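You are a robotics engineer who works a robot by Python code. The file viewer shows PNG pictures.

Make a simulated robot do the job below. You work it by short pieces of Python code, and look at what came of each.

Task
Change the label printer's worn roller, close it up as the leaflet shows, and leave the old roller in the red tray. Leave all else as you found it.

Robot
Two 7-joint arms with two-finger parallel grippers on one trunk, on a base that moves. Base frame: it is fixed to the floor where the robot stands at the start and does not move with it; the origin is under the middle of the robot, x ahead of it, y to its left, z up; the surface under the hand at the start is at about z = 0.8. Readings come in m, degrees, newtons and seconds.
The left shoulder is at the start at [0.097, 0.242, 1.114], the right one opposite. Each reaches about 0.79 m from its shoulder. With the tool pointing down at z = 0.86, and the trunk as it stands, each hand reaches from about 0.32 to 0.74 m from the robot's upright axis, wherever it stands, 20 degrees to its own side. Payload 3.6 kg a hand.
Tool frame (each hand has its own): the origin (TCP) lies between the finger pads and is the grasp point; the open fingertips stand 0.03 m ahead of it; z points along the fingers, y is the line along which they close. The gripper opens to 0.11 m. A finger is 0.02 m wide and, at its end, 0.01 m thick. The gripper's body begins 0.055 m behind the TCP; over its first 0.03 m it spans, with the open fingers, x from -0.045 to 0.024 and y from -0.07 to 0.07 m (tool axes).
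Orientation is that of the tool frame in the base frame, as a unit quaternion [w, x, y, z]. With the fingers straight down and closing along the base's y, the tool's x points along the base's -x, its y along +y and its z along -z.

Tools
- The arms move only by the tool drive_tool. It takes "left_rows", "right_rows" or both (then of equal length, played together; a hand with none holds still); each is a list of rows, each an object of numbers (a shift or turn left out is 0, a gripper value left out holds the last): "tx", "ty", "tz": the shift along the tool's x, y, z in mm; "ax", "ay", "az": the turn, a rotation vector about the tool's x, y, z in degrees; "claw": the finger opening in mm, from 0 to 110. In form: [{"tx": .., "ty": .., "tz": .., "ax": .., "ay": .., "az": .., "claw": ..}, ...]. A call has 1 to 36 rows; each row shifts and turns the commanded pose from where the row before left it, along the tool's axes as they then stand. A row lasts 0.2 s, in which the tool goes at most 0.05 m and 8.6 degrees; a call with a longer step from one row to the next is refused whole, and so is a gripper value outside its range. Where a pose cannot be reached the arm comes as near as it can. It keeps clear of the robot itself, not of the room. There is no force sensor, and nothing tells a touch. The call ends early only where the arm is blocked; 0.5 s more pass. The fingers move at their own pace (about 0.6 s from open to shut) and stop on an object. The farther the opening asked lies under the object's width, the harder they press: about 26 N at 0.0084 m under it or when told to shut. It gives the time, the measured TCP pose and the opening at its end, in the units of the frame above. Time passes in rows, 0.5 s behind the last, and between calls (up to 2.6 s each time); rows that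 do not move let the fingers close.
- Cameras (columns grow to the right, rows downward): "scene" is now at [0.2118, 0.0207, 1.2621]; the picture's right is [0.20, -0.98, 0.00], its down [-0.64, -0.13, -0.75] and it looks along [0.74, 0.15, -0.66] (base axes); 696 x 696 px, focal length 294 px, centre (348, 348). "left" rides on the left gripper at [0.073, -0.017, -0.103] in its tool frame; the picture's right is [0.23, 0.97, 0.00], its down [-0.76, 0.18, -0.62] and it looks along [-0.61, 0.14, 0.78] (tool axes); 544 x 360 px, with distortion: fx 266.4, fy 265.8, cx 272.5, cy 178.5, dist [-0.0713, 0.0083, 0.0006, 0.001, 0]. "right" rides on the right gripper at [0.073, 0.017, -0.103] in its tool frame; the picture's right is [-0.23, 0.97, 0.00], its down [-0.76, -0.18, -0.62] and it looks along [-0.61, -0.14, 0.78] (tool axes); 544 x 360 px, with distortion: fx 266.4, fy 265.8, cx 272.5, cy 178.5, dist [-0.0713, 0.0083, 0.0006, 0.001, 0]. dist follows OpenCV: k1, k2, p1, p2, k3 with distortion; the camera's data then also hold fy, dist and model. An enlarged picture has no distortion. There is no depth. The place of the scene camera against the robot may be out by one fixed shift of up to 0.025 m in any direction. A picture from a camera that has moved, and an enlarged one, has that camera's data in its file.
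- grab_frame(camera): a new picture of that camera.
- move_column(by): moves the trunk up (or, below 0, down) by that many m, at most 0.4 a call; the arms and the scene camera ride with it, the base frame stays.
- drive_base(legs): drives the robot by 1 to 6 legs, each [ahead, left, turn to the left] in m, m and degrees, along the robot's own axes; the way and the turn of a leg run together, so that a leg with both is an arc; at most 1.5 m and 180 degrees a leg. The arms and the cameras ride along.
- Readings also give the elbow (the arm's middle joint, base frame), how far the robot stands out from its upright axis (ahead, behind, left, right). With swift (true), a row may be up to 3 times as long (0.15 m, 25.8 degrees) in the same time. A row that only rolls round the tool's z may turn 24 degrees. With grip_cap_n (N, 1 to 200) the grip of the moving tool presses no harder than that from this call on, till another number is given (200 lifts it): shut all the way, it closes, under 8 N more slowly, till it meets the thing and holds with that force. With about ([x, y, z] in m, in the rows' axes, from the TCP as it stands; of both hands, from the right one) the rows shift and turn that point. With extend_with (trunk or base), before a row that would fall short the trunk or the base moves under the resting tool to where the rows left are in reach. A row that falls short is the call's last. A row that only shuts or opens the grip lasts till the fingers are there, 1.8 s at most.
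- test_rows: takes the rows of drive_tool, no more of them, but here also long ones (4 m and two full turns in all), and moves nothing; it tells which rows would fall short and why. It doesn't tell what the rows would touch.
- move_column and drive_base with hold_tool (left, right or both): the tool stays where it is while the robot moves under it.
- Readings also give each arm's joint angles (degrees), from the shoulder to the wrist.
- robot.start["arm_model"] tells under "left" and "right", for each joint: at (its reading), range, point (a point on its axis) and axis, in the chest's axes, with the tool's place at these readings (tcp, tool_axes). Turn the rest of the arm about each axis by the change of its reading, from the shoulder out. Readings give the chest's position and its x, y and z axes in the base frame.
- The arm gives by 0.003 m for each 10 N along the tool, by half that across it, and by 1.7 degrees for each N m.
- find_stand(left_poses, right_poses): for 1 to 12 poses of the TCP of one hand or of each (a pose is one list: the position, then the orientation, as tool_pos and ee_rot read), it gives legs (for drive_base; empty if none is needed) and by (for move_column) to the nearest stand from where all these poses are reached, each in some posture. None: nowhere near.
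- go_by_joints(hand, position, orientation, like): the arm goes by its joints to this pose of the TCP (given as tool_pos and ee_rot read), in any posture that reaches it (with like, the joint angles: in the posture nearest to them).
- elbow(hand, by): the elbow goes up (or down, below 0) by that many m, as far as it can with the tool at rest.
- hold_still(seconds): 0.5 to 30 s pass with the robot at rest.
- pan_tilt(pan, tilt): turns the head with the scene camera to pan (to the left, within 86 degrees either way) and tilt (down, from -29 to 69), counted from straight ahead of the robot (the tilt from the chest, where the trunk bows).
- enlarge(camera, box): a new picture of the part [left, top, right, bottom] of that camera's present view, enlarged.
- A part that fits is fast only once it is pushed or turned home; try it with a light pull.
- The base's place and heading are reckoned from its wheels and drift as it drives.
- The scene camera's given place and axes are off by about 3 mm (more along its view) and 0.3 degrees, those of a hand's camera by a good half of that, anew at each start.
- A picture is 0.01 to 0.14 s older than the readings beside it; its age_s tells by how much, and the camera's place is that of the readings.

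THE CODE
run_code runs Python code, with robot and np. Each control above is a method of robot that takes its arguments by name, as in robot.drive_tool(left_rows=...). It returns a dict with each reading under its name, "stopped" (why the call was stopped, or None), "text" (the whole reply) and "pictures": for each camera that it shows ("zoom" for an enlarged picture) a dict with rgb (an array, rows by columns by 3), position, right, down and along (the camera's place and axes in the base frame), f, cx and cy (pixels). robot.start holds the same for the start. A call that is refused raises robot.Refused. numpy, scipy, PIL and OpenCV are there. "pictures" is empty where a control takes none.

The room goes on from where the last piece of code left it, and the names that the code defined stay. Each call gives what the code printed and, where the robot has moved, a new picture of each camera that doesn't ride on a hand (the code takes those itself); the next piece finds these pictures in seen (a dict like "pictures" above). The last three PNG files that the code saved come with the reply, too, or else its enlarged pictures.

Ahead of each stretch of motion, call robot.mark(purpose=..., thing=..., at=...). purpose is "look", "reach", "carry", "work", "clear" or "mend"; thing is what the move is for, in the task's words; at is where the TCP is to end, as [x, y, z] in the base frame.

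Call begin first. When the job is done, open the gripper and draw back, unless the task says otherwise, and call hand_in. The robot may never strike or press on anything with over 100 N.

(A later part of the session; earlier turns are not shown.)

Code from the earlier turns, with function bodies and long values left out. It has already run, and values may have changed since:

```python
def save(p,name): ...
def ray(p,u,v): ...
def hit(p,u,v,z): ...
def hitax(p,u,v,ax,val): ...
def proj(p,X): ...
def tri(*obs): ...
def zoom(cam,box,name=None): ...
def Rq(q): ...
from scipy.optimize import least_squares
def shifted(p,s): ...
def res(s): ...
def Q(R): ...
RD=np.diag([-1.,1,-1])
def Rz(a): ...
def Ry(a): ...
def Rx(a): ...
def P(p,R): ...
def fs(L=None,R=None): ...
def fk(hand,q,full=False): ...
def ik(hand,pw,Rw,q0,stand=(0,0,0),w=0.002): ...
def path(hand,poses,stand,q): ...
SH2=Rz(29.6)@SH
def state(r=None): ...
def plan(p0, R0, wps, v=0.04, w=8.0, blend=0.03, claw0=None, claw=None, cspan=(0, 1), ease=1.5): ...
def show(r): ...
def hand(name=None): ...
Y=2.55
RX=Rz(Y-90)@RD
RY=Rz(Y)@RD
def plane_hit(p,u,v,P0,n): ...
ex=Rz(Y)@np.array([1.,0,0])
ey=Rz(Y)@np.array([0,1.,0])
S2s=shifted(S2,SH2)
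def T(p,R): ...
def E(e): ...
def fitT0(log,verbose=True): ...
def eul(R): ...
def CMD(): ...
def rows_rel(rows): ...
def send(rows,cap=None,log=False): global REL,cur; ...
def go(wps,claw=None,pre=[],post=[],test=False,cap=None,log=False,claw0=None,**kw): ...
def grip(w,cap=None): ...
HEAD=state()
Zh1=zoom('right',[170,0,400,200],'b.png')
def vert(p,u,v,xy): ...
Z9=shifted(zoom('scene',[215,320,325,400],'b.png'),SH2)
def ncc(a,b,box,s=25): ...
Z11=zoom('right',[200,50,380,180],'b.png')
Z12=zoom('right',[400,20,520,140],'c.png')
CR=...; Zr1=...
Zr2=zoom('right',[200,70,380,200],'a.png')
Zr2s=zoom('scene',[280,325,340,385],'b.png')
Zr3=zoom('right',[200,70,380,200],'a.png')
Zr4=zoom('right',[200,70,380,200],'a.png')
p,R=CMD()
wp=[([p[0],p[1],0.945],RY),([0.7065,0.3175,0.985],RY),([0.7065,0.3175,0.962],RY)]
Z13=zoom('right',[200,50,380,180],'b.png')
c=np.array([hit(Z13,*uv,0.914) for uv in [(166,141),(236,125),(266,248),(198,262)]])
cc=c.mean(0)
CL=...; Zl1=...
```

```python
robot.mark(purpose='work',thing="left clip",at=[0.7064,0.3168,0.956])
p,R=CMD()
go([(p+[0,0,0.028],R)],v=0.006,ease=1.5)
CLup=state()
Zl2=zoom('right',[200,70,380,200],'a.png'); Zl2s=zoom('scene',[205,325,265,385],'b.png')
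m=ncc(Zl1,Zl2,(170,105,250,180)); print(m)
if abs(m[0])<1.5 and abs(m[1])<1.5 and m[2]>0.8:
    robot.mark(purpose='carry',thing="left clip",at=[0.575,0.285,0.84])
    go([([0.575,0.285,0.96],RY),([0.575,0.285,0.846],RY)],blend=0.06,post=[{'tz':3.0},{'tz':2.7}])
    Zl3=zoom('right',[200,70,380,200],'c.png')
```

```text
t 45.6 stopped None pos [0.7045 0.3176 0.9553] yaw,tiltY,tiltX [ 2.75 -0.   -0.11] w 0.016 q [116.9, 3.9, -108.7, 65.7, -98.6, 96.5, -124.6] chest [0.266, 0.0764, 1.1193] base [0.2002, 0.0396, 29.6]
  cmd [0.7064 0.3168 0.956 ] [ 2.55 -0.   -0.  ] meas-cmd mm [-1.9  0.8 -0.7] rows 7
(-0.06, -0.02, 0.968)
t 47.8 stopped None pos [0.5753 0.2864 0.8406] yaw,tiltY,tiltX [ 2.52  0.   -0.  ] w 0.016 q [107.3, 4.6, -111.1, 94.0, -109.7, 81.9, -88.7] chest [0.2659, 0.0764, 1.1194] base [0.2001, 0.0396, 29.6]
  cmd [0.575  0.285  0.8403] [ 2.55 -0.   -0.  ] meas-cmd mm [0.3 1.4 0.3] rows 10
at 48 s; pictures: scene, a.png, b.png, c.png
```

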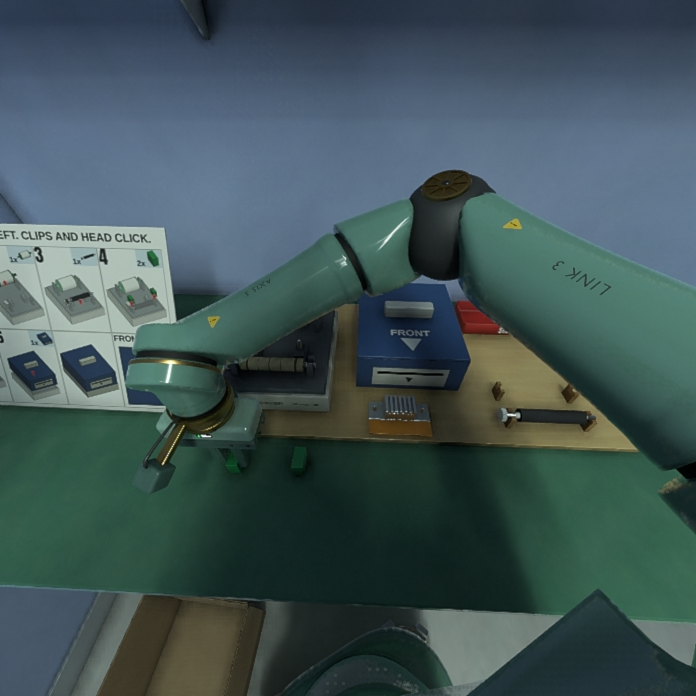

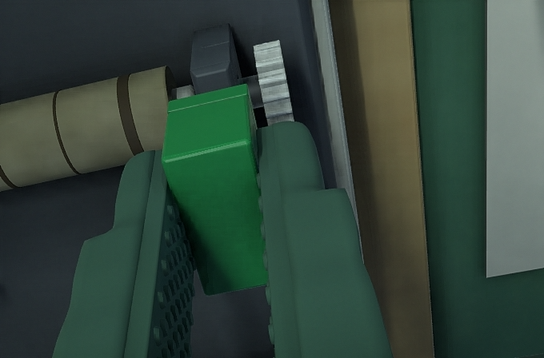

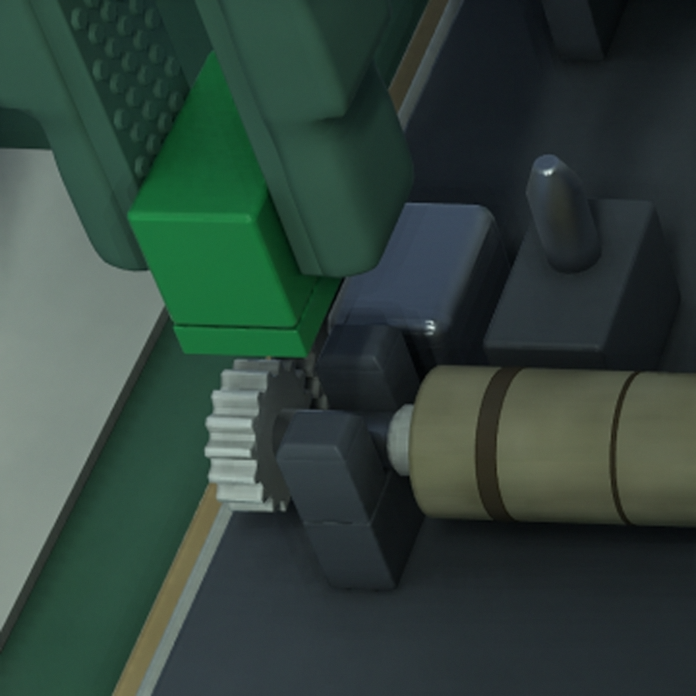

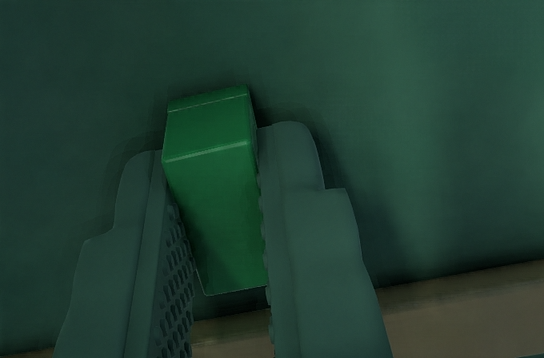

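```python
CLPARKcmd=CMD(); CLPARK=state()
robot.mark(purpose='clear',thing="left clip",at=[0.575,0.285,0.9])
grip(32)
Zl4=zoom('right',[200,70,380,200],'c.png'); print(ncc(Zl3,Zl4,(165,85,252,170)))
robot.mark(purpose='reach',thing="worn roller",at=[0.709,0.2545,0.903])
p,R=CMD()
wp=[([p[0],p[1],0.90],RY),([0.64,0.27,0.975],Rz(Y-45)@RD),([0.709,0.2545,0.985],RX),([0.709,0.2545,0.965],RX)]
go(wp,blend=[0.025,0.04,0.012],claw=40,cspan=(0.3,0.8),log=True)
H5=hand('a.png'); Z14=zoom('right',[170,0,400,200],'b.png')
```

```text
t 48.4 stopped None pos [0.5738 0.2862 0.8419] yaw,tiltY,tiltX [ 2.52  0.   -0.  ] w 0.0317 q [107.4, 4.5, -111.0, 94.0, -109.7, 82.0, -88.7] chest [0.2659, 0.0763, 1.1194] base [0.2002, 0.0396, 29.6]
  cmd [0.575  0.285  0.8403] [ 2.55 -0.   -0.  ] meas-cmd mm [-1.2  1.2  1.6] rows 1
(-0.42, 0.97, 0.961)
t 51.9 stopped None pos [0.7094 0.2559 0.9647] yaw,tiltY,tiltX [-87.57  -0.32   0.17] w 0.0408 q [117.7, 16.9, -104.9, 83.0, -104.4, 98.1, -29.7] chest [0.2659, 0.0763, 1.1194] base [0.2002, 0.0396, 29.6]
  cmd [0.709  0.2545 0.965 ] [-87.45  -0.    -0.  ] meas-cmd mm [ 0.4  1.4 -0.3] rows 15
at 52 s; pictures: scene, c.png, a.png, b.png
```

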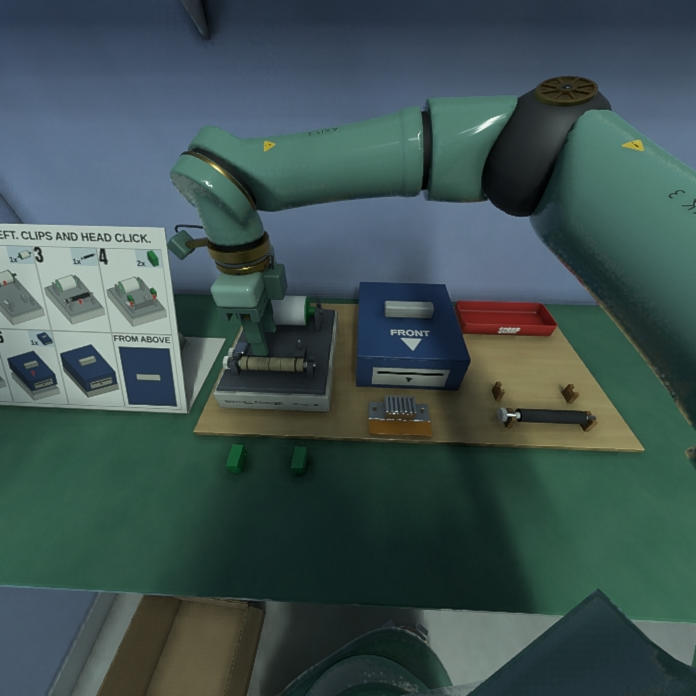

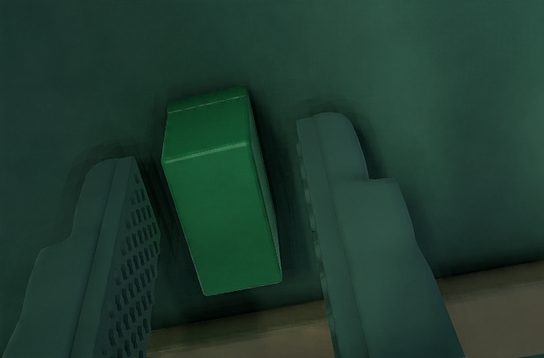

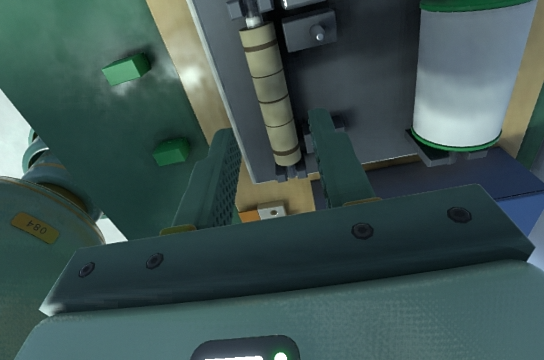

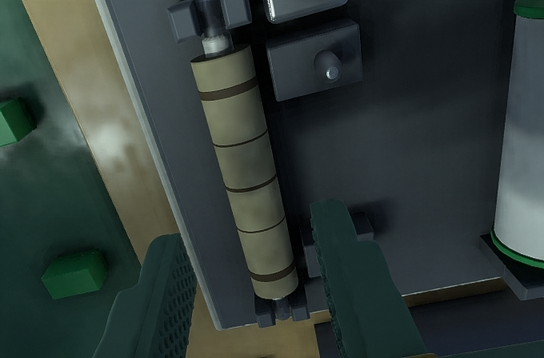

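```python
def line_dist(p,u,v,c,a):
    o,d=ray(p,u,v); n=np.cross(d,a); return abs((c-o)@n)/np.linalg.norm(n)
def fit_cyl(obs,c0,r0=0.011,yaw0=2.5):
    def mk(x): return np.array([x[0],c0[1],x[1]]), Rz(x[2])@np.array([0,1.,0])
    def f(x):
        c,a=mk(x); return [ (line_dist(p,u,v,c,a)-x[3])*1000 for p,u,v in obs]
    s=least_squares(f,[c0[0],c0[2],yaw0,r0],x_scale=[.001,.001,1,.001]); print(s.x.round(4),s.fun.round(2)); return s.x
obs=[(Z14,191,62),(Z14,254,285),(Z14,251,49),(Z14,297,278),(Z9,200,328),(Z9,200,411),(Z9,520,338),(Z9,520,422)]
x=fit_cyl(obs,[0.709,0.2545,0.881])
obs+=[(Z11,262,91),(Z11,275,176),(Z11,520,31),(Z11,520,123),(Z13,150,113),(Z13,20,146),(Z13,150,201),(Z13,20,231)]
x=fit_cyl(obs,[0.709,0.2545,0.881])
Z15=zoom('right',[215,0,305,60],'a.png'); Z16=zoom('right',[245,130,335,190],'b.png')
```

```text
[0.7084 0.8818 2.5717 0.0109] [ 0.21 -0.41 -0.07 -0.13  0.28 -0.16 -0.07  0.35]
[0.7086 0.8819 2.5754 0.011 ] [ 0.23 -0.39 -0.34 -0.4  -0.04 -0.08 -0.39  0.43  0.03  0.09 -0.03  0.06
  0.23 -0.38  0.25  0.73]
at 52 s; pictures: a.png, b.png
```

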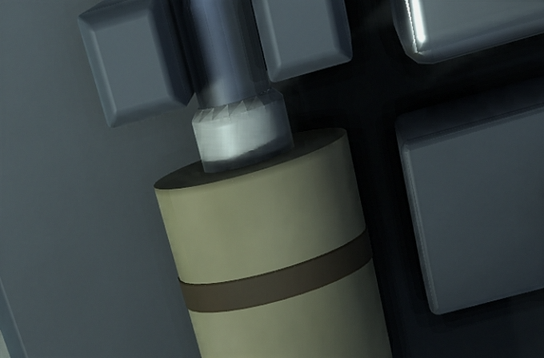

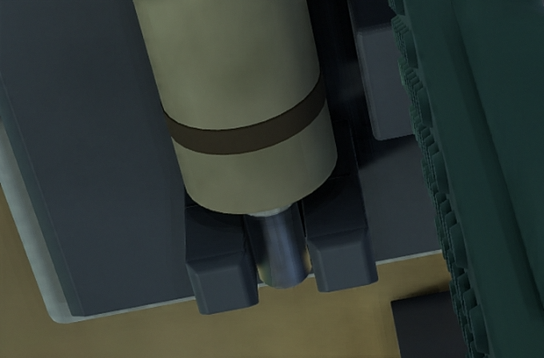

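```python
def cyl_hit(p,u,v,c,a,r):
    # nearest point on ray to cylinder surface -> coordinate along the axis
    o,d=ray(p,u,v); oo=o-c; op=oo-(oo@a)*a; dp=d-(d@a)*a
    A=dp@dp;Bq=2*op@dp;C=op@op-r*r; D=Bq*Bq-4*A*C
    t=(-Bq-np.sqrt(max(D,0)))/(2*A); return (o+t*d-c)@a
c0=np.array([0.7086,0.2545,0.882])
print('left end',cyl_hit(Z15,250,176,c0,ey,0.011),'right end',cyl_hit(Z16,260,213,c0,ey,0.011))
print('scene: left',cyl_hit(Z9,161,370,c0,ey,0.011),'right',cyl_hit(Zr2s and shifted(Zr2s,SH2),264,470,c0,ey,0.011))
print('hand RY: right',cyl_hit(Z11,262,130,c0,ey,0.011),cyl_hit(Zr2,266,80,c0,ey,0.011),'left',cyl_hit(Zl2,168,95,c0,ey,0.011))
go([([0.7086,0.2545,0.904],RX)],claw=36,v=0.022,log=True)
ORcmd=CMD(); ORfree=state(); Zo0=zoom('right',[170,0,400,200])
grip(0); OR=state()
Ho1=hand('a.png'); Zo1=zoom('right',[170,0,400,200],'b.png'); Zo1L=zoom('right',[205,0,325,100]); Zo1s=zoom('scene',[215,320,325,400],'c.png')
```

```text
left end 0.05095113576104823 right end -0.05161966685801053
scene: left 0.05146780914976282 right -0.05103839299027065
hand RY: right -0.05112104902352167 -0.051795872605972085 left 0.04945482495802568
t 53.3 stopped None pos [0.7075 0.2558 0.904 ] yaw,tiltY,tiltX [-8.757e+01  8.000e-02 -8.000e-02] w 0.0365 q [111.2, 16.6, -106.6, 83.3, -107.3, 92.3, -26.0] chest [0.266, 0.0763, 1.1194] base [0.2002, 0.0396, 29.6]
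  cmd [0.7086 0.2545 0.904 ] [-87.45  -0.    -0.  ] meas-cmd mm [-1.1  1.3 -0. ] rows 5
t 53.9 stopped None pos [0.7095 0.2549 0.9038] yaw,tiltY,tiltX [-87.57  -0.16   0.  ] w 0.0208 q [111.2, 16.7, -106.7, 83.2, -107.4, 92.2, -26.1] chest [0.2664, 0.0763, 1.1193] base [0.2002, 0.0396, 29.6]
  cmd [0.7086 0.2545 0.904 ] [-87.45  -0.    -0.  ] meas-cmd mm [ 0.9  0.4 -0.2] rows 1
at 54 s; pictures: scene, a.png, b.png, c.png
```

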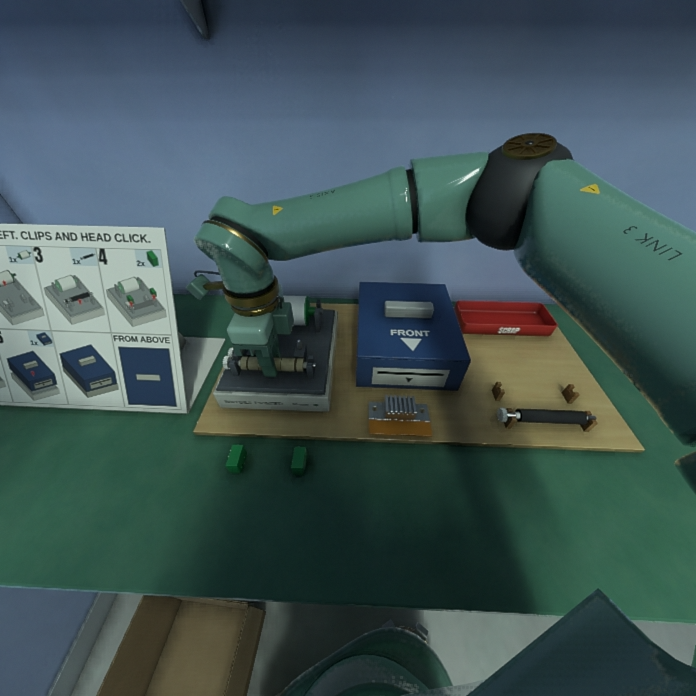

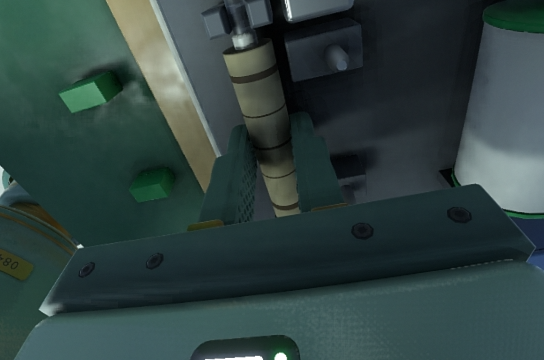

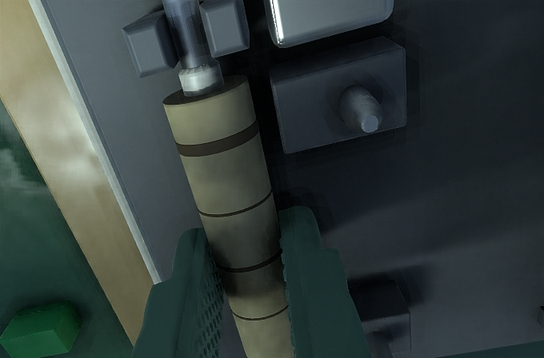

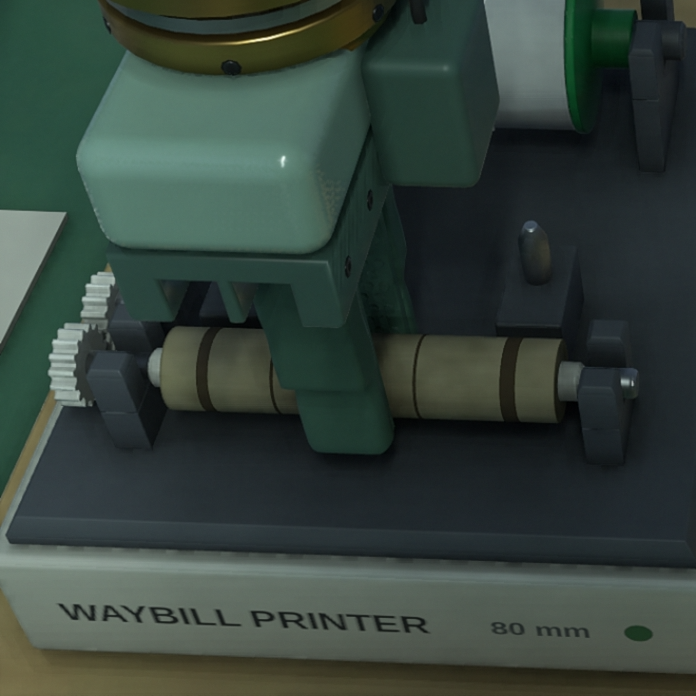

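```python
robot.mark(purpose='carry',thing="worn roller",at=[0.935,-0.205,0.85])
p,R=CMD()
go([(p+[0,0,0.03],R)],v=0.008,ease=1.5)
ORup=state()
Zo2=zoom('right',[170,0,400,200],'a.png'); Zo2s=zoom('scene',[215,320,325,400],'b.png')
ZT=shifted(zoom('scene',[445,265,565,365],'c.png'),SH2)
print(ncc(Zo1,Zo2,(160,70,262,170)))
```

```text
t 55.4 stopped None pos [0.7074 0.255  0.9324] yaw,tiltY,tiltX [-8.757e+01 -8.000e-02 -8.000e-02] w 0.0208 q [114.4, 16.9, -105.9, 83.4, -105.7, 95.1, -27.8] chest [0.2659, 0.0762, 1.1194] base [0.2001, 0.0396, 29.6]
  cmd [0.7086 0.2545 0.934 ] [-87.45  -0.    -0.  ] meas-cmd mm [-1.2  0.5 -1.6] rows 6
(-0.14, 0.03, 0.944)
at 55 s; pictures: scene, a.png, b.png, c.png
```

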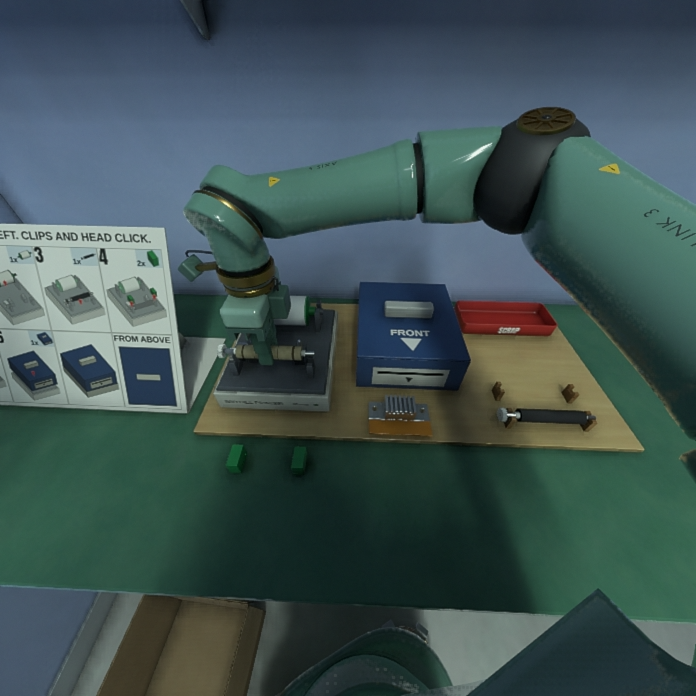

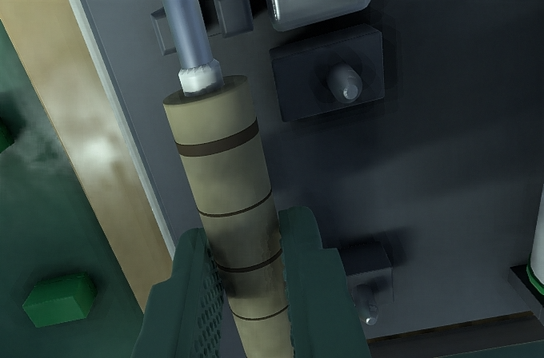

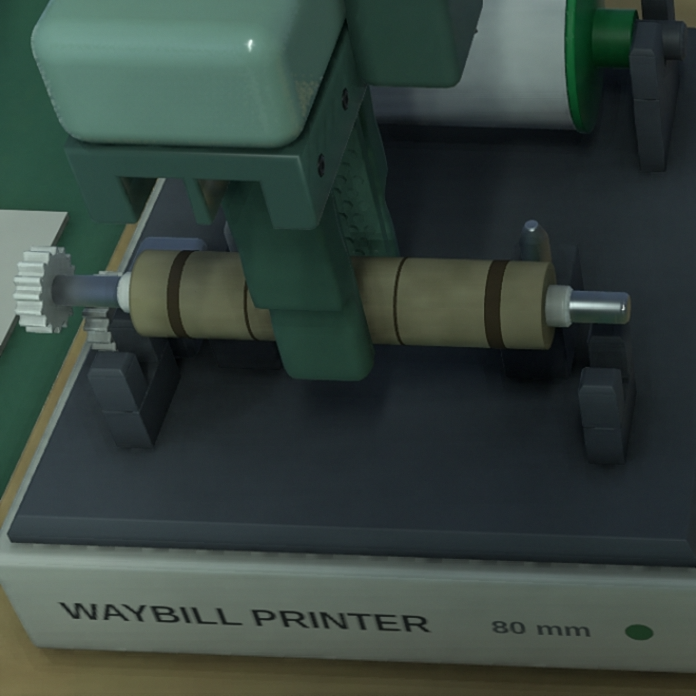

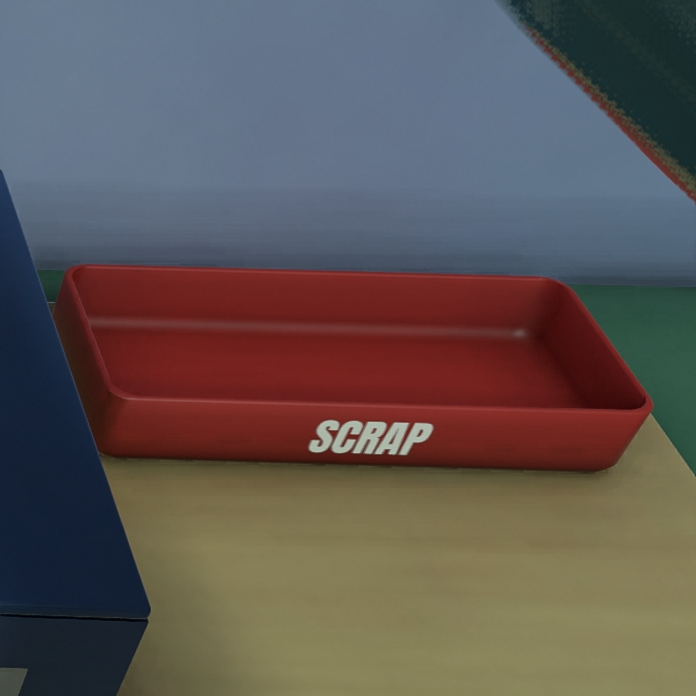

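```python
f0=hit(ZT,370,465,0.81); print(f0, vert(ZT,380,403,f0), plane_hit(ZT,380,403,f0,ex))
zr=plane_hit(ZT,380,403,f0,ex)[2]
for z in (zr,zr-0.004):
    c=np.array([hit(ZT,*uv,z) for uv in [(108,398),(660,410),(557,278),(66,265)]]); print(c.round(4),c.mean(0).round(4))
print('wall',hit(S2s,600,305,0.80),hit(S2s,400,299,0.80))
p,R=CMD()
wp=[([p[0],p[1],0.985],RX),([0.80,-0.08,0.995],RX),([0.932,-0.205,0.96],RX),([0.932,-0.205,0.852],RX)]
go(wp,blend=[0.03,0.08,0.04],test=True);
```

```text
[ 0.89696105 -0.20983372  0.81      ] [ 0.9004104  -0.20413296  0.83745993] [ 0.89660461 -0.2018302   0.84052353]
[[ 0.8913 -0.1029  0.8405]
 [ 0.9009 -0.3026  0.8405]
 [ 0.9813 -0.2958  0.8405]
 [ 0.9742 -0.1022  0.8405]] [ 0.9369 -0.2009  0.8405]
[[ 0.8962 -0.1049  0.8365]
 [ 0.906  -0.3066  0.8365]
 [ 0.9871 -0.2998  0.8365]
 [ 0.9799 -0.1042  0.8365]] [ 0.9423 -0.2039  0.8365]
wall [ 1.04255219 -0.47955231  0.8       ] [1.02703794 0.02150905 0.8       ]
19 every row is in reach
at 55 s; pictures: scene
```

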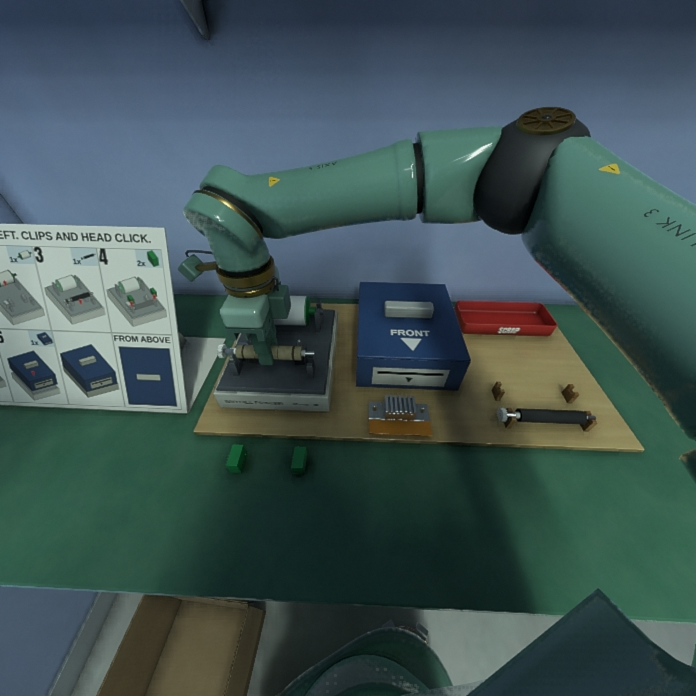

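```python
RT=Rz(Y)@Ry(-8)@Rz(-90)@RD; print(RT[:,2])
robot.mark(purpose='carry',thing="worn roller to the red tray",at=[0.932,-0.204,0.849])
p,R=CMD()
wp=[([p[0],p[1],0.985],RX),([0.80,-0.06,0.995],RX),([0.930,-0.204,0.965],RT),([0.932,-0.204,0.853],RT)]
go(wp,blend=[0.03,0.08,0.04],ease=2,log=True)
H=hand('a.png'); Z=zoom('scene',[445,265,565,365],'b.png')
```

```text
[ 0.13903529  0.00619198 -0.99026807]
t 59.6 stopped None pos [ 0.9333 -0.2024  0.854 ] yaw,tiltY,tiltX [-87.37  -8.02   0.43] w 0.0208 q [114.8, 71.8, -121.2, 73.9, -106.2, 77.1, -83.7] chest [0.2657, 0.0777, 1.1179] base [0.2002, 0.0396, 29.6]
  cmd [ 0.932 -0.204  0.853] [-87.42  -7.99   0.36] meas-cmd mm [1.3 1.6 1. ] rows 19
at 60 s; pictures: scene, a.png, b.png
```

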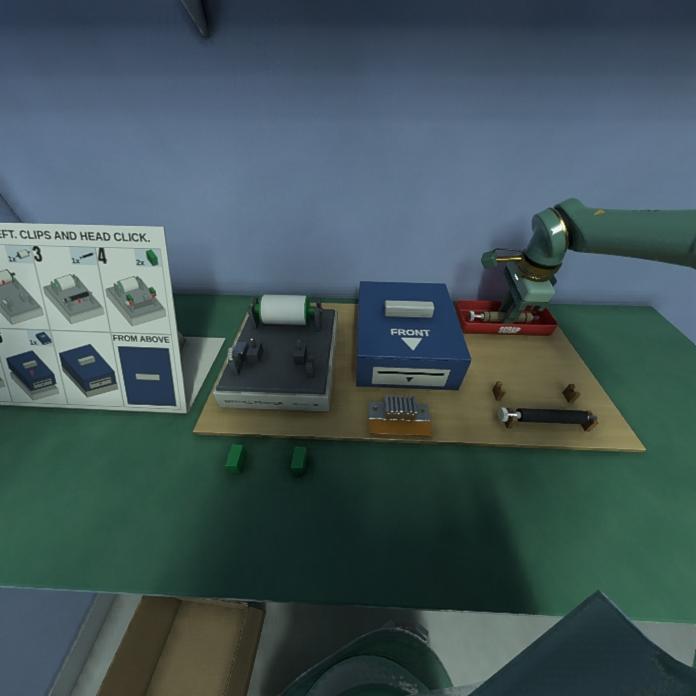

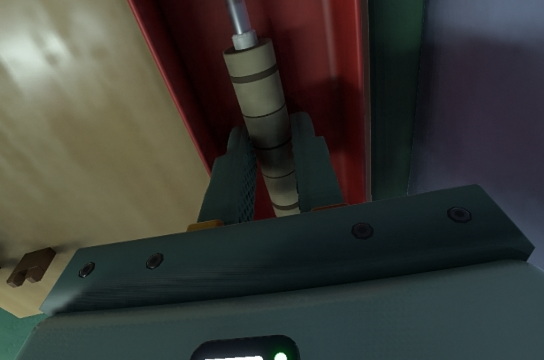

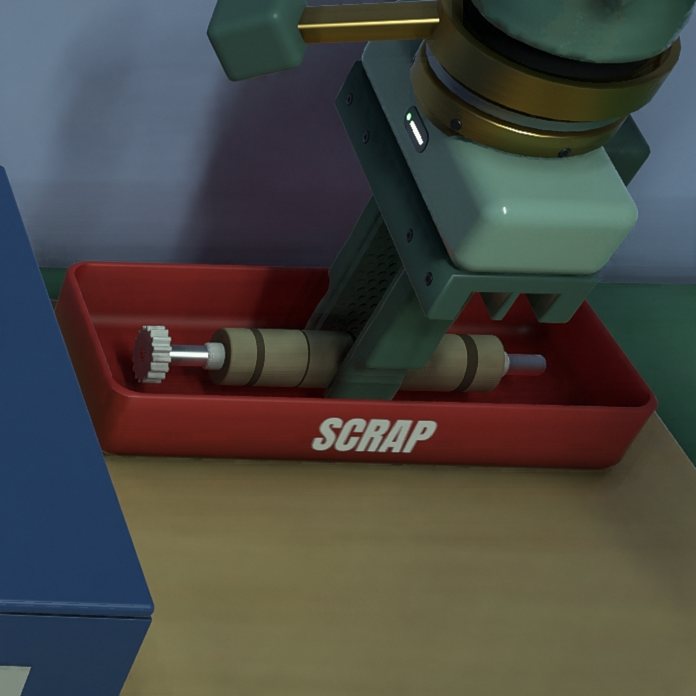

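```python
p,R=CMD()
go([(p+[0,0,-0.005],R)],v=0.005,ease=0.5)
robot.mark(purpose='clear',thing="worn roller",at=[0.92,-0.204,0.92])
grip(32)
Z=zoom('scene',[445,265,565,365],'a.png')
ZN=shifted(zoom('scene',[490,370,605,450],'b.png'),SH2)
ZE=shifted(zoom('scene',[215,320,325,400],'c.png'),SH2)
```

```text
t 60.4 stopped None pos [ 0.9318 -0.2025  0.8482] yaw,tiltY,tiltX [-87.36  -7.94   0.51] w 0.0208 q [113.9, 71.6, -121.1, 73.6, -105.8, 76.3, -83.4] chest [0.2659, 0.0778, 1.1178] base [0.2002, 0.0396, 29.6]
  cmd [ 0.932 -0.204  0.848] [-87.42  -7.99   0.36] meas-cmd mm [-0.2  1.5  0.2] rows 2
t 60.9 stopped None pos [ 0.9321 -0.2024  0.8486] yaw,tiltY,tiltX [-87.36  -7.94   0.51] w 0.0319 q [114.0, 71.5, -121.0, 73.5, -105.7, 76.3, -83.5] chest [0.2658, 0.0778, 1.1178] base [0.2002, 0.0396, 29.6]
  cmd [ 0.932 -0.204  0.848] [-87.42  -7.99   0.36] meas-cmd mm [0.1 1.6 0.6] rows 1
at 61 s; pictures: scene, a.png, b.png, c.png
```

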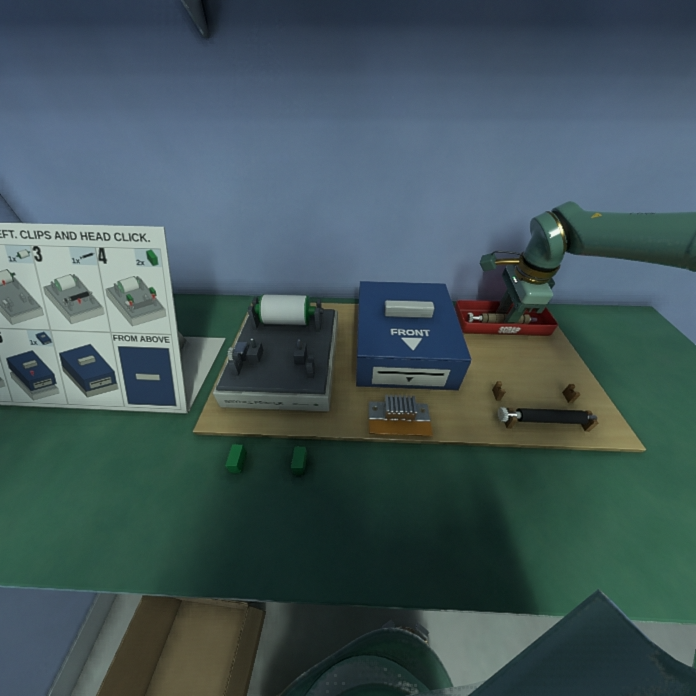

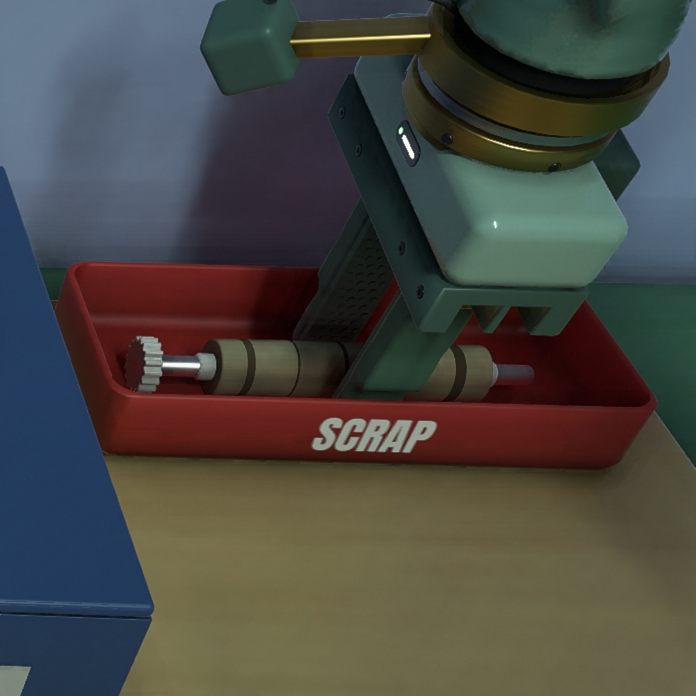

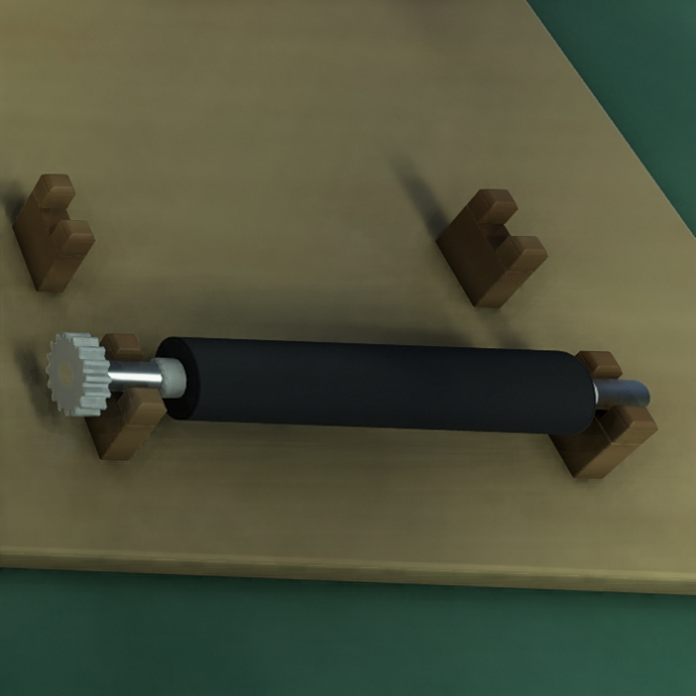

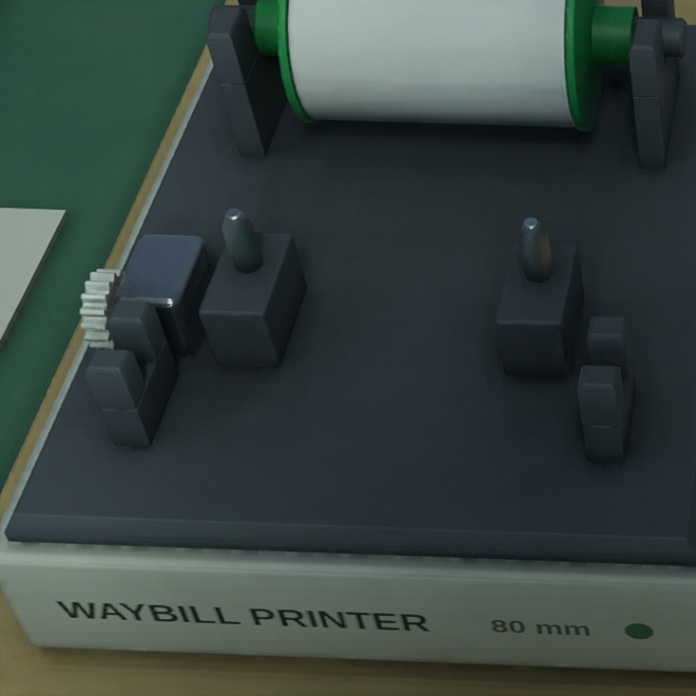

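```python
sl=hit(ZN,114,460,0.81); sr=hit(ZN,588,479,0.81); print(sl,sr,np.linalg.norm(sl-sr))
cN=(sl+sr)/2+ex*0.0125
for uv in [(380,343),(380,426),(380,384)]: print(plane_hit(ZN,*uv,cN,ex).round(4))
o,d1=ray(ZN,380,343); o,d2=ray(ZN,380,426)
cN0=plane_hit(ZN,380,384.5,cN,ex)
print('ends',cyl_hit(ZN,199,380,cN0,ey,0.011),cyl_hit(ZN,595,392,cN0,ey,0.011))
p,R=CMD()
wp=[(p-RT[:,2]*0.075,RT),([0.678,-0.204,0.95],RX),([0.678,-0.204,0.915],RX)]
go(wp,blend=[0.03,0.025],test=True);
```

```text
[ 0.6619313  -0.13927621  0.81      ] [ 0.66651421 -0.26490837  0.81      ] 0.12571571502967155
[ 0.6764 -0.195   0.8516]
[ 0.6773 -0.2141  0.8121]
[ 0.6768 -0.2041  0.8327]
ends 0.053679443970369306 -0.047768077829670866
10 every row is in reach
at 61 s; pictures: scene
```

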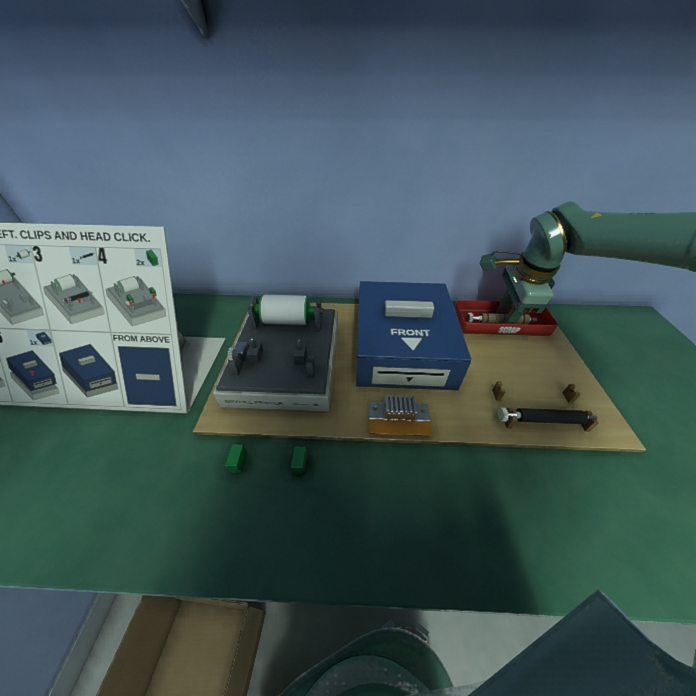

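```python
robot.mark(purpose='reach',thing="new roller",at=[0.6767,-0.2012,0.855])
wp=[(p-RT[:,2]*0.08,RT),([0.6767,-0.2012,0.945],RX),([0.6767,-0.2012,0.9155],RX)]
go(wp,blend=[0.03,0.02],claw=40,cspan=(0.4,0.8),log=True)
H6=hand('a.png'); Z17=zoom('right',[170,0,400,200],'b.png'); Z18=zoom('right',[215,0,305,60],'c.png'); Z19=zoom('right',[245,130,335,190])
```

```text
t 63.4 stopped None pos [ 0.6777 -0.1996  0.914 ] yaw,tiltY,tiltX [-8.725e+01 -8.000e-02 -8.000e-02] w 0.0404 q [131.6, 110.7, -113.9, 134.9, -137.5, 123.3, -80.0] chest [0.267, 0.0772, 1.1154] base [0.2002, 0.0396, 29.6]
  cmd [ 0.6767 -0.2012  0.9155] [-87.45  -0.    -0.  ] meas-cmd mm [ 1.   1.6 -1.5] rows 10
at 63 s; pictures: scene, a.png, b.png, c.png
```

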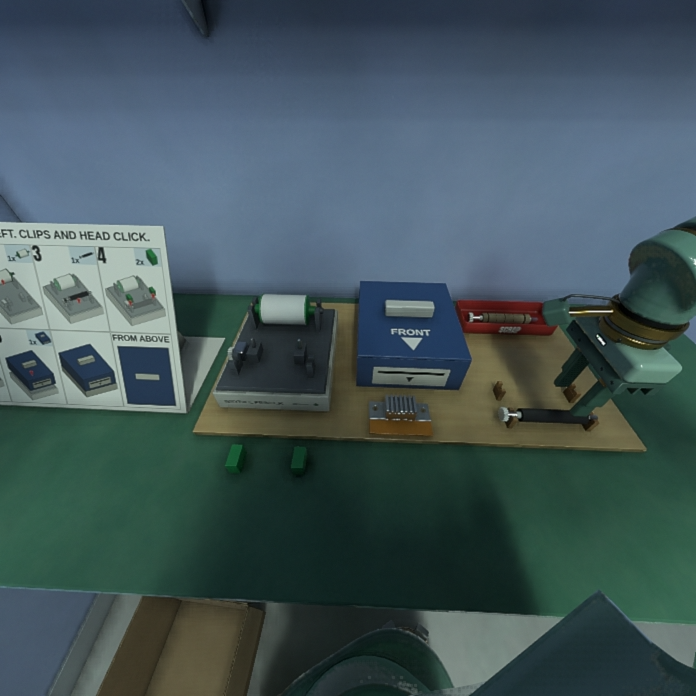

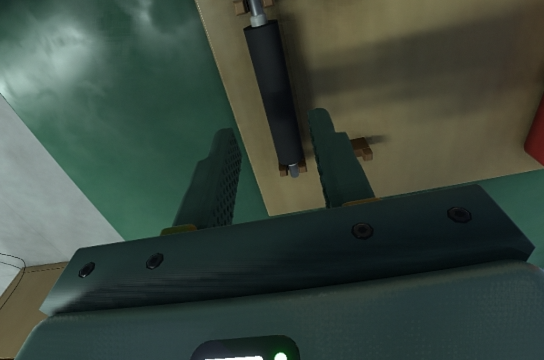

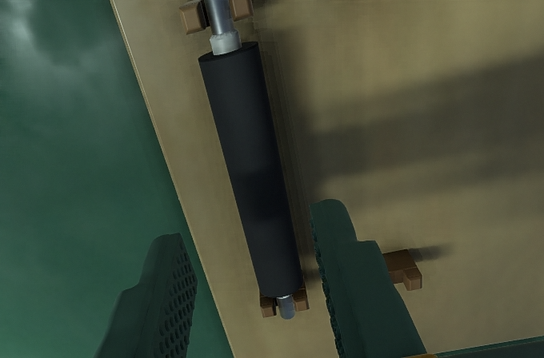

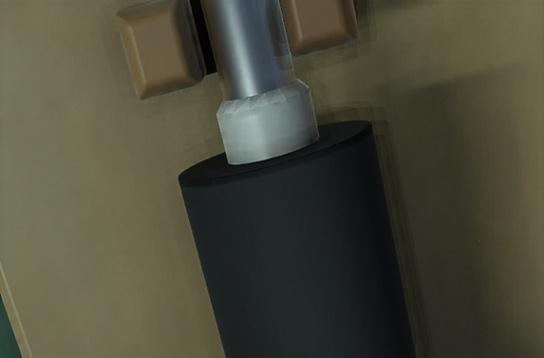

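```python
save(Z19,'a.png')
obs=[(Z17,198,58),(Z17,259,283),(Z17,258,44),(Z17,302,280),(Z18,179,183),(Z18,225,356),(Z18,373,127),(Z18,418,356),(ZN,220,338),(ZN,220,421),(ZN,540,350),(ZN,540,433)]
x=fit_cyl(obs,[0.6767,-0.2012,0.8325])
cN=np.array([x[0],-0.2012,x[1]])
print('left end',cyl_hit(Z18,275,169,cN,ey,0.011), 'right',cyl_hit(Z17,283,296,cN,ey,0.011))
# hand camera only, same radius as the old one
def fit_cyl2(obs,c0,r,yaw0=2.5):
    def f(x):
        c=np.array([x[0],c0[1],x[1]]);a=Rz(x[2])@np.array([0,1.,0]); return [(line_dist(p,u,v,c,a)-r)*1000 for p,u,v in obs]
    s=least_squares(f,[c0[0],c0[2],yaw0],x_scale=[.001,.001,1]); return s.x.round(4),s.fun.round(2)
print(fit_cyl2(obs[:8],cN,0.011))
print(fit_cyl2([(Z14,191,62),(Z14,254,285),(Z14,251,49),(Z14,297,278),(Z15,155,190),(Z15,198,356),(Z15,347,134),(Z15,391,356)],c0,0.011))
```

```text
[0.6797 0.8275 2.4978 0.0111] [ 0.18 -0.58 -0.   -0.3   0.36  0.33  0.2   0.42  0.07 -0.32 -0.4   0.04]
left end 0.04859286387168455 right -0.055864946152183605
(array([0.68  , 0.8307, 2.6172]), array([ 0.04, -0.51, -0.02, -0.53,  0.21,  0.23,  0.17,  0.34]))
(array([0.7083, 0.8813, 2.7832]), array([-0.13, -0.39,  0.13, -0.3 ,  0.04,  0.45,  0.16, -0.01]))
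at 63 s; pictures: a.png
```

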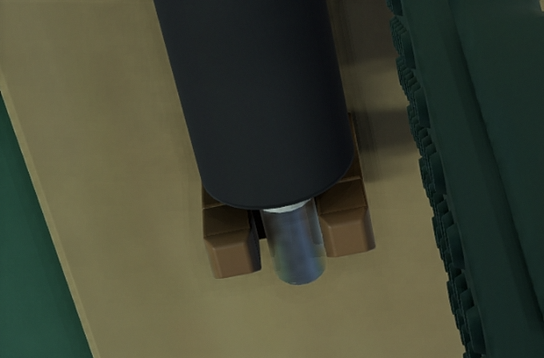

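```python
for z in (0.830,0.831,0.832):
    cN=np.array([0.680,-0.2012,z]); a=cyl_hit(Z18,275,169,cN,ey,0.011); b=cyl_hit(Z19,283,207,cN,ey,0.011); print(z,a,b,a-b,(a+b)/2)
cN=np.array([0.680,-0.2012,0.8312]); a=cyl_hit(Z18,275,169,cN,ey,0.011); b=cyl_hit(Z19,283,207,cN,ey,0.011)
ymid=-0.2012+(a+b)/2+0.0003; print(ymid)
robot.mark(purpose='reach',thing="new roller",at=[0.680,ymid,0.853])
go([([0.6797,ymid-0.0008,0.8537],RX)],claw=36,v=0.022,log=True)
Zn0=zoom('right',[170,0,400,200],'a.png'); print(ncc(Zo0,Zn0,(165,40,235,100)))
```

```text
0.83 0.04893699524164609 -0.05467311441081809 0.10361010965246417 -0.0028680595845860003
0.831 0.04906923001224767 -0.05395879812370952 0.10302802813595718 -0.0024447840557309253
0.832 0.04920140448080992 -0.0532448151433878 0.10244621962419773 -0.002021705331288943
-0.20326015257329885
t 65.1 stopped None pos [ 0.6795 -0.2038  0.8531] yaw,tiltY,tiltX [-87.25  -0.33  -0.15] w 0.0355 q [124.0, 109.9, -121.9, 132.4, -136.1, 104.3, -70.9] chest [0.2665, 0.0762, 1.1165] base [0.2002, 0.0396, 29.6]
  cmd [ 0.6797 -0.2041  0.8537] [-87.45  -0.    -0.  ] meas-cmd mm [-0.2  0.3 -0.6] rows 5
(-7.43, -10.66, 0.739)
at 65 s; pictures: scene, a.png
```

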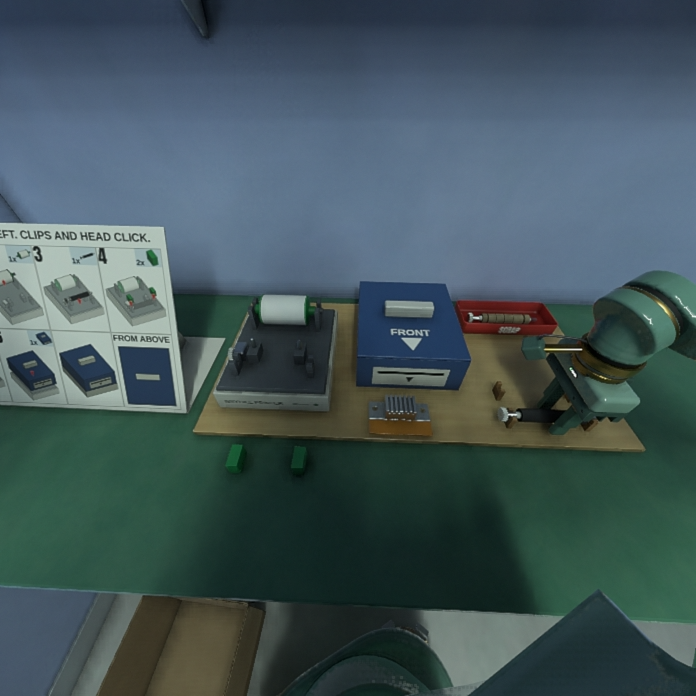

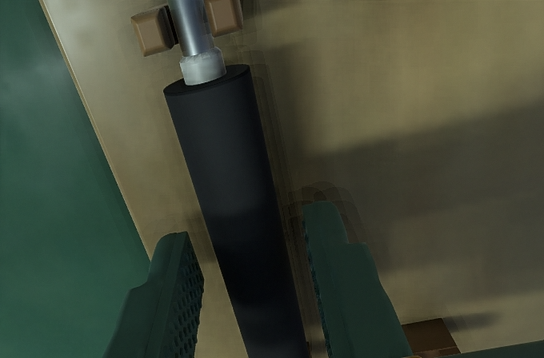

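```python
grip(0); NR=state()
Zn1=zoom('right',[170,0,400,200])
robot.mark(purpose='carry',thing="new roller",at=[0.7086,0.2525,0.904])
p,R=CMD()
wp=[([p[0],p[1],0.93],RX),([0.69,0.0,0.975],RX),([0.7086,0.2525,0.975],RX),([0.7086,0.2525,0.934],RX)]
rows=go(wp,blend=[0.04,0.08,0.025],ease=2.5,test=True)
save(Zn1,'a.png'); Zn1L=zoom('right',[205,0,325,100],'b.png'); save(Zo1L,'c.png')
```

```text
t 65.7 stopped None pos [ 0.6799 -0.2037  0.8526] yaw,tiltY,tiltX [-87.25  -0.33  -0.15] w 0.0207 q [124.1, 109.8, -122.0, 132.3, -136.1, 104.2, -70.8] chest [0.2664, 0.0762, 1.1165] base [0.2002, 0.0396, 29.6]
  cmd [ 0.6797 -0.2041  0.8537] [-87.45  -0.    -0.  ] meas-cmd mm [ 0.2  0.4 -1.1] rows 1
17 every row is in reach
at 66 s; pictures: scene, a.png, b.png, c.png
```

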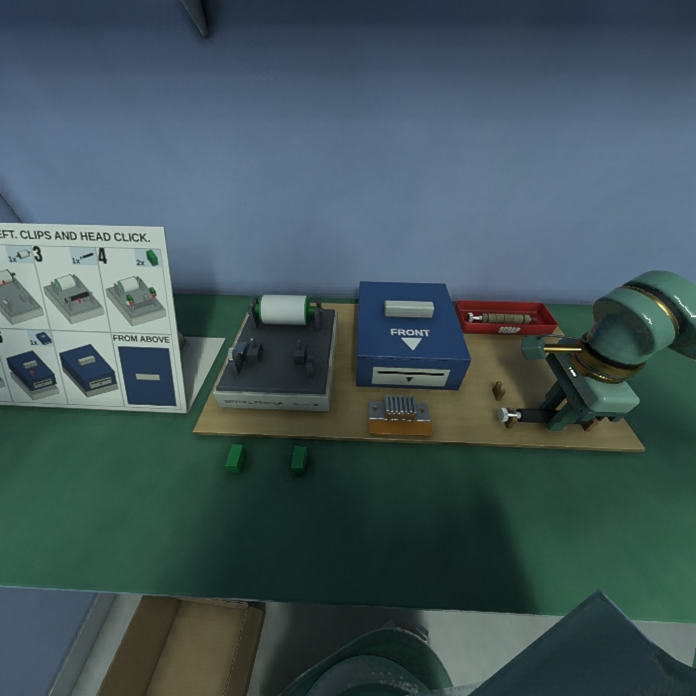

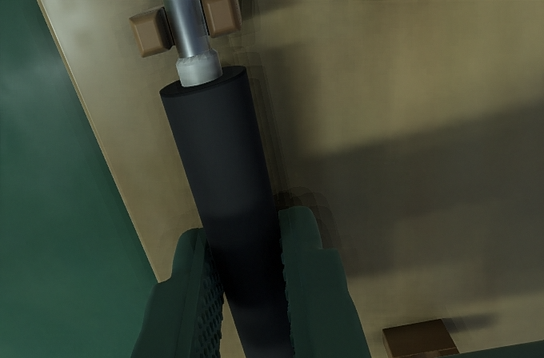

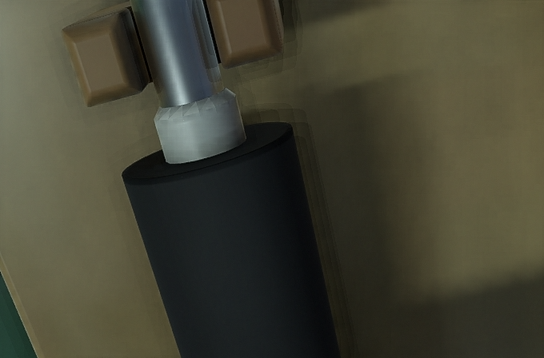

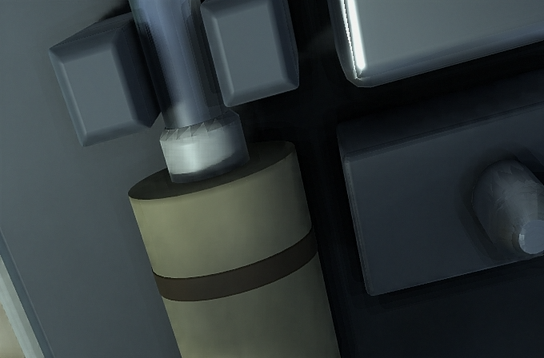

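```python
def totool(p,pose):
    q=dict(p); P0,R0=pose
    q['position']=R0.T@(np.array(p['position'])-P0)
    for k in('right','down','along'): q[k]=R0.T@np.array(p[k])
    return q
# fixed camera-in-tool pose
CAMT={k:np.mean([totool(pp,ps)[k] for pp,ps in [(Zo1,OR),(Zn1,NR),(Zh1,HEAD),(Zr1,CR),(Zl1,CL)]],0) for k in('position','right','down','along')}
print(CAMT)
def tool(p):
    q=dict(p); q.update(CAMT); return q
for nm,pp,uvs in [('old',Zo1L,[(128,194),(294,146)]),('new',Zn1L,[(122,175),(292,126)])]:
    for z in (0.021,0.022):
        a=np.array([hit(tool(pp),*uv,z) for uv in uvs]); print(nm,z,a.mean(0).round(4),np.linalg.norm(a[0]-a[1]).round(5))
wp=[([p[0],p[1],0.93],RX),([0.69,0.0,0.975],RX),([0.7087,0.2522,0.975],RX),([0.7087,0.2522,0.934],RX)]
go(wp,blend=[0.04,0.08,0.025],ease=2.5,log=True)
Zn2=zoom('right',[170,0,400,200],'a.png'); Zn2s=zoom('scene',[215,320,325,400],'b.png'); Zn2L=zoom('right',[205,0,325,100],'c.png')
print('post',ncc(Zo2,Zn2,(275,25,385,125)),'roller',ncc(Zn1,Zn2,(165,45,245,110)))
```

```text
{'position': array([ 0.07311939,  0.01727071, -0.10404007]), 'right': array([-2.27197277e-01,  9.73871229e-01, -3.04387219e-04]), 'down': array([-0.7615792 , -0.17787411, -0.6231624 ]), 'along': array([-0.6069305 , -0.14136913,  0.78207464])}
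old 0.021 [0.0507 0.0004 0.021 ] 0.0222
old 0.022 [0.0505 0.0003 0.022 ] 0.02238
new 0.021 [0.0529 0.0005 0.021 ] 0.02245
new 0.022 [0.0528 0.0004 0.022 ] 0.02263
t 69.5 stopped None pos [0.7083 0.2531 0.9336] yaw,tiltY,tiltX [-87.24  -0.16   0.17] w 0.0207 q [111.5, 18.0, -102.1, 83.8, -110.3, 98.1, -28.8] chest [0.2644, 0.0774, 1.1213] base [0.2001, 0.0396, 29.6]
  cmd [0.7087 0.2522 0.934 ] [-87.45  -0.    -0.  ] meas-cmd mm [-0.4  0.9 -0.4] rows 17
post (-1.05, -7.16, 0.96) roller (-0.73, -1.46, 0.92)
at 70 s; pictures: scene, a.png, b.png, c.png
```

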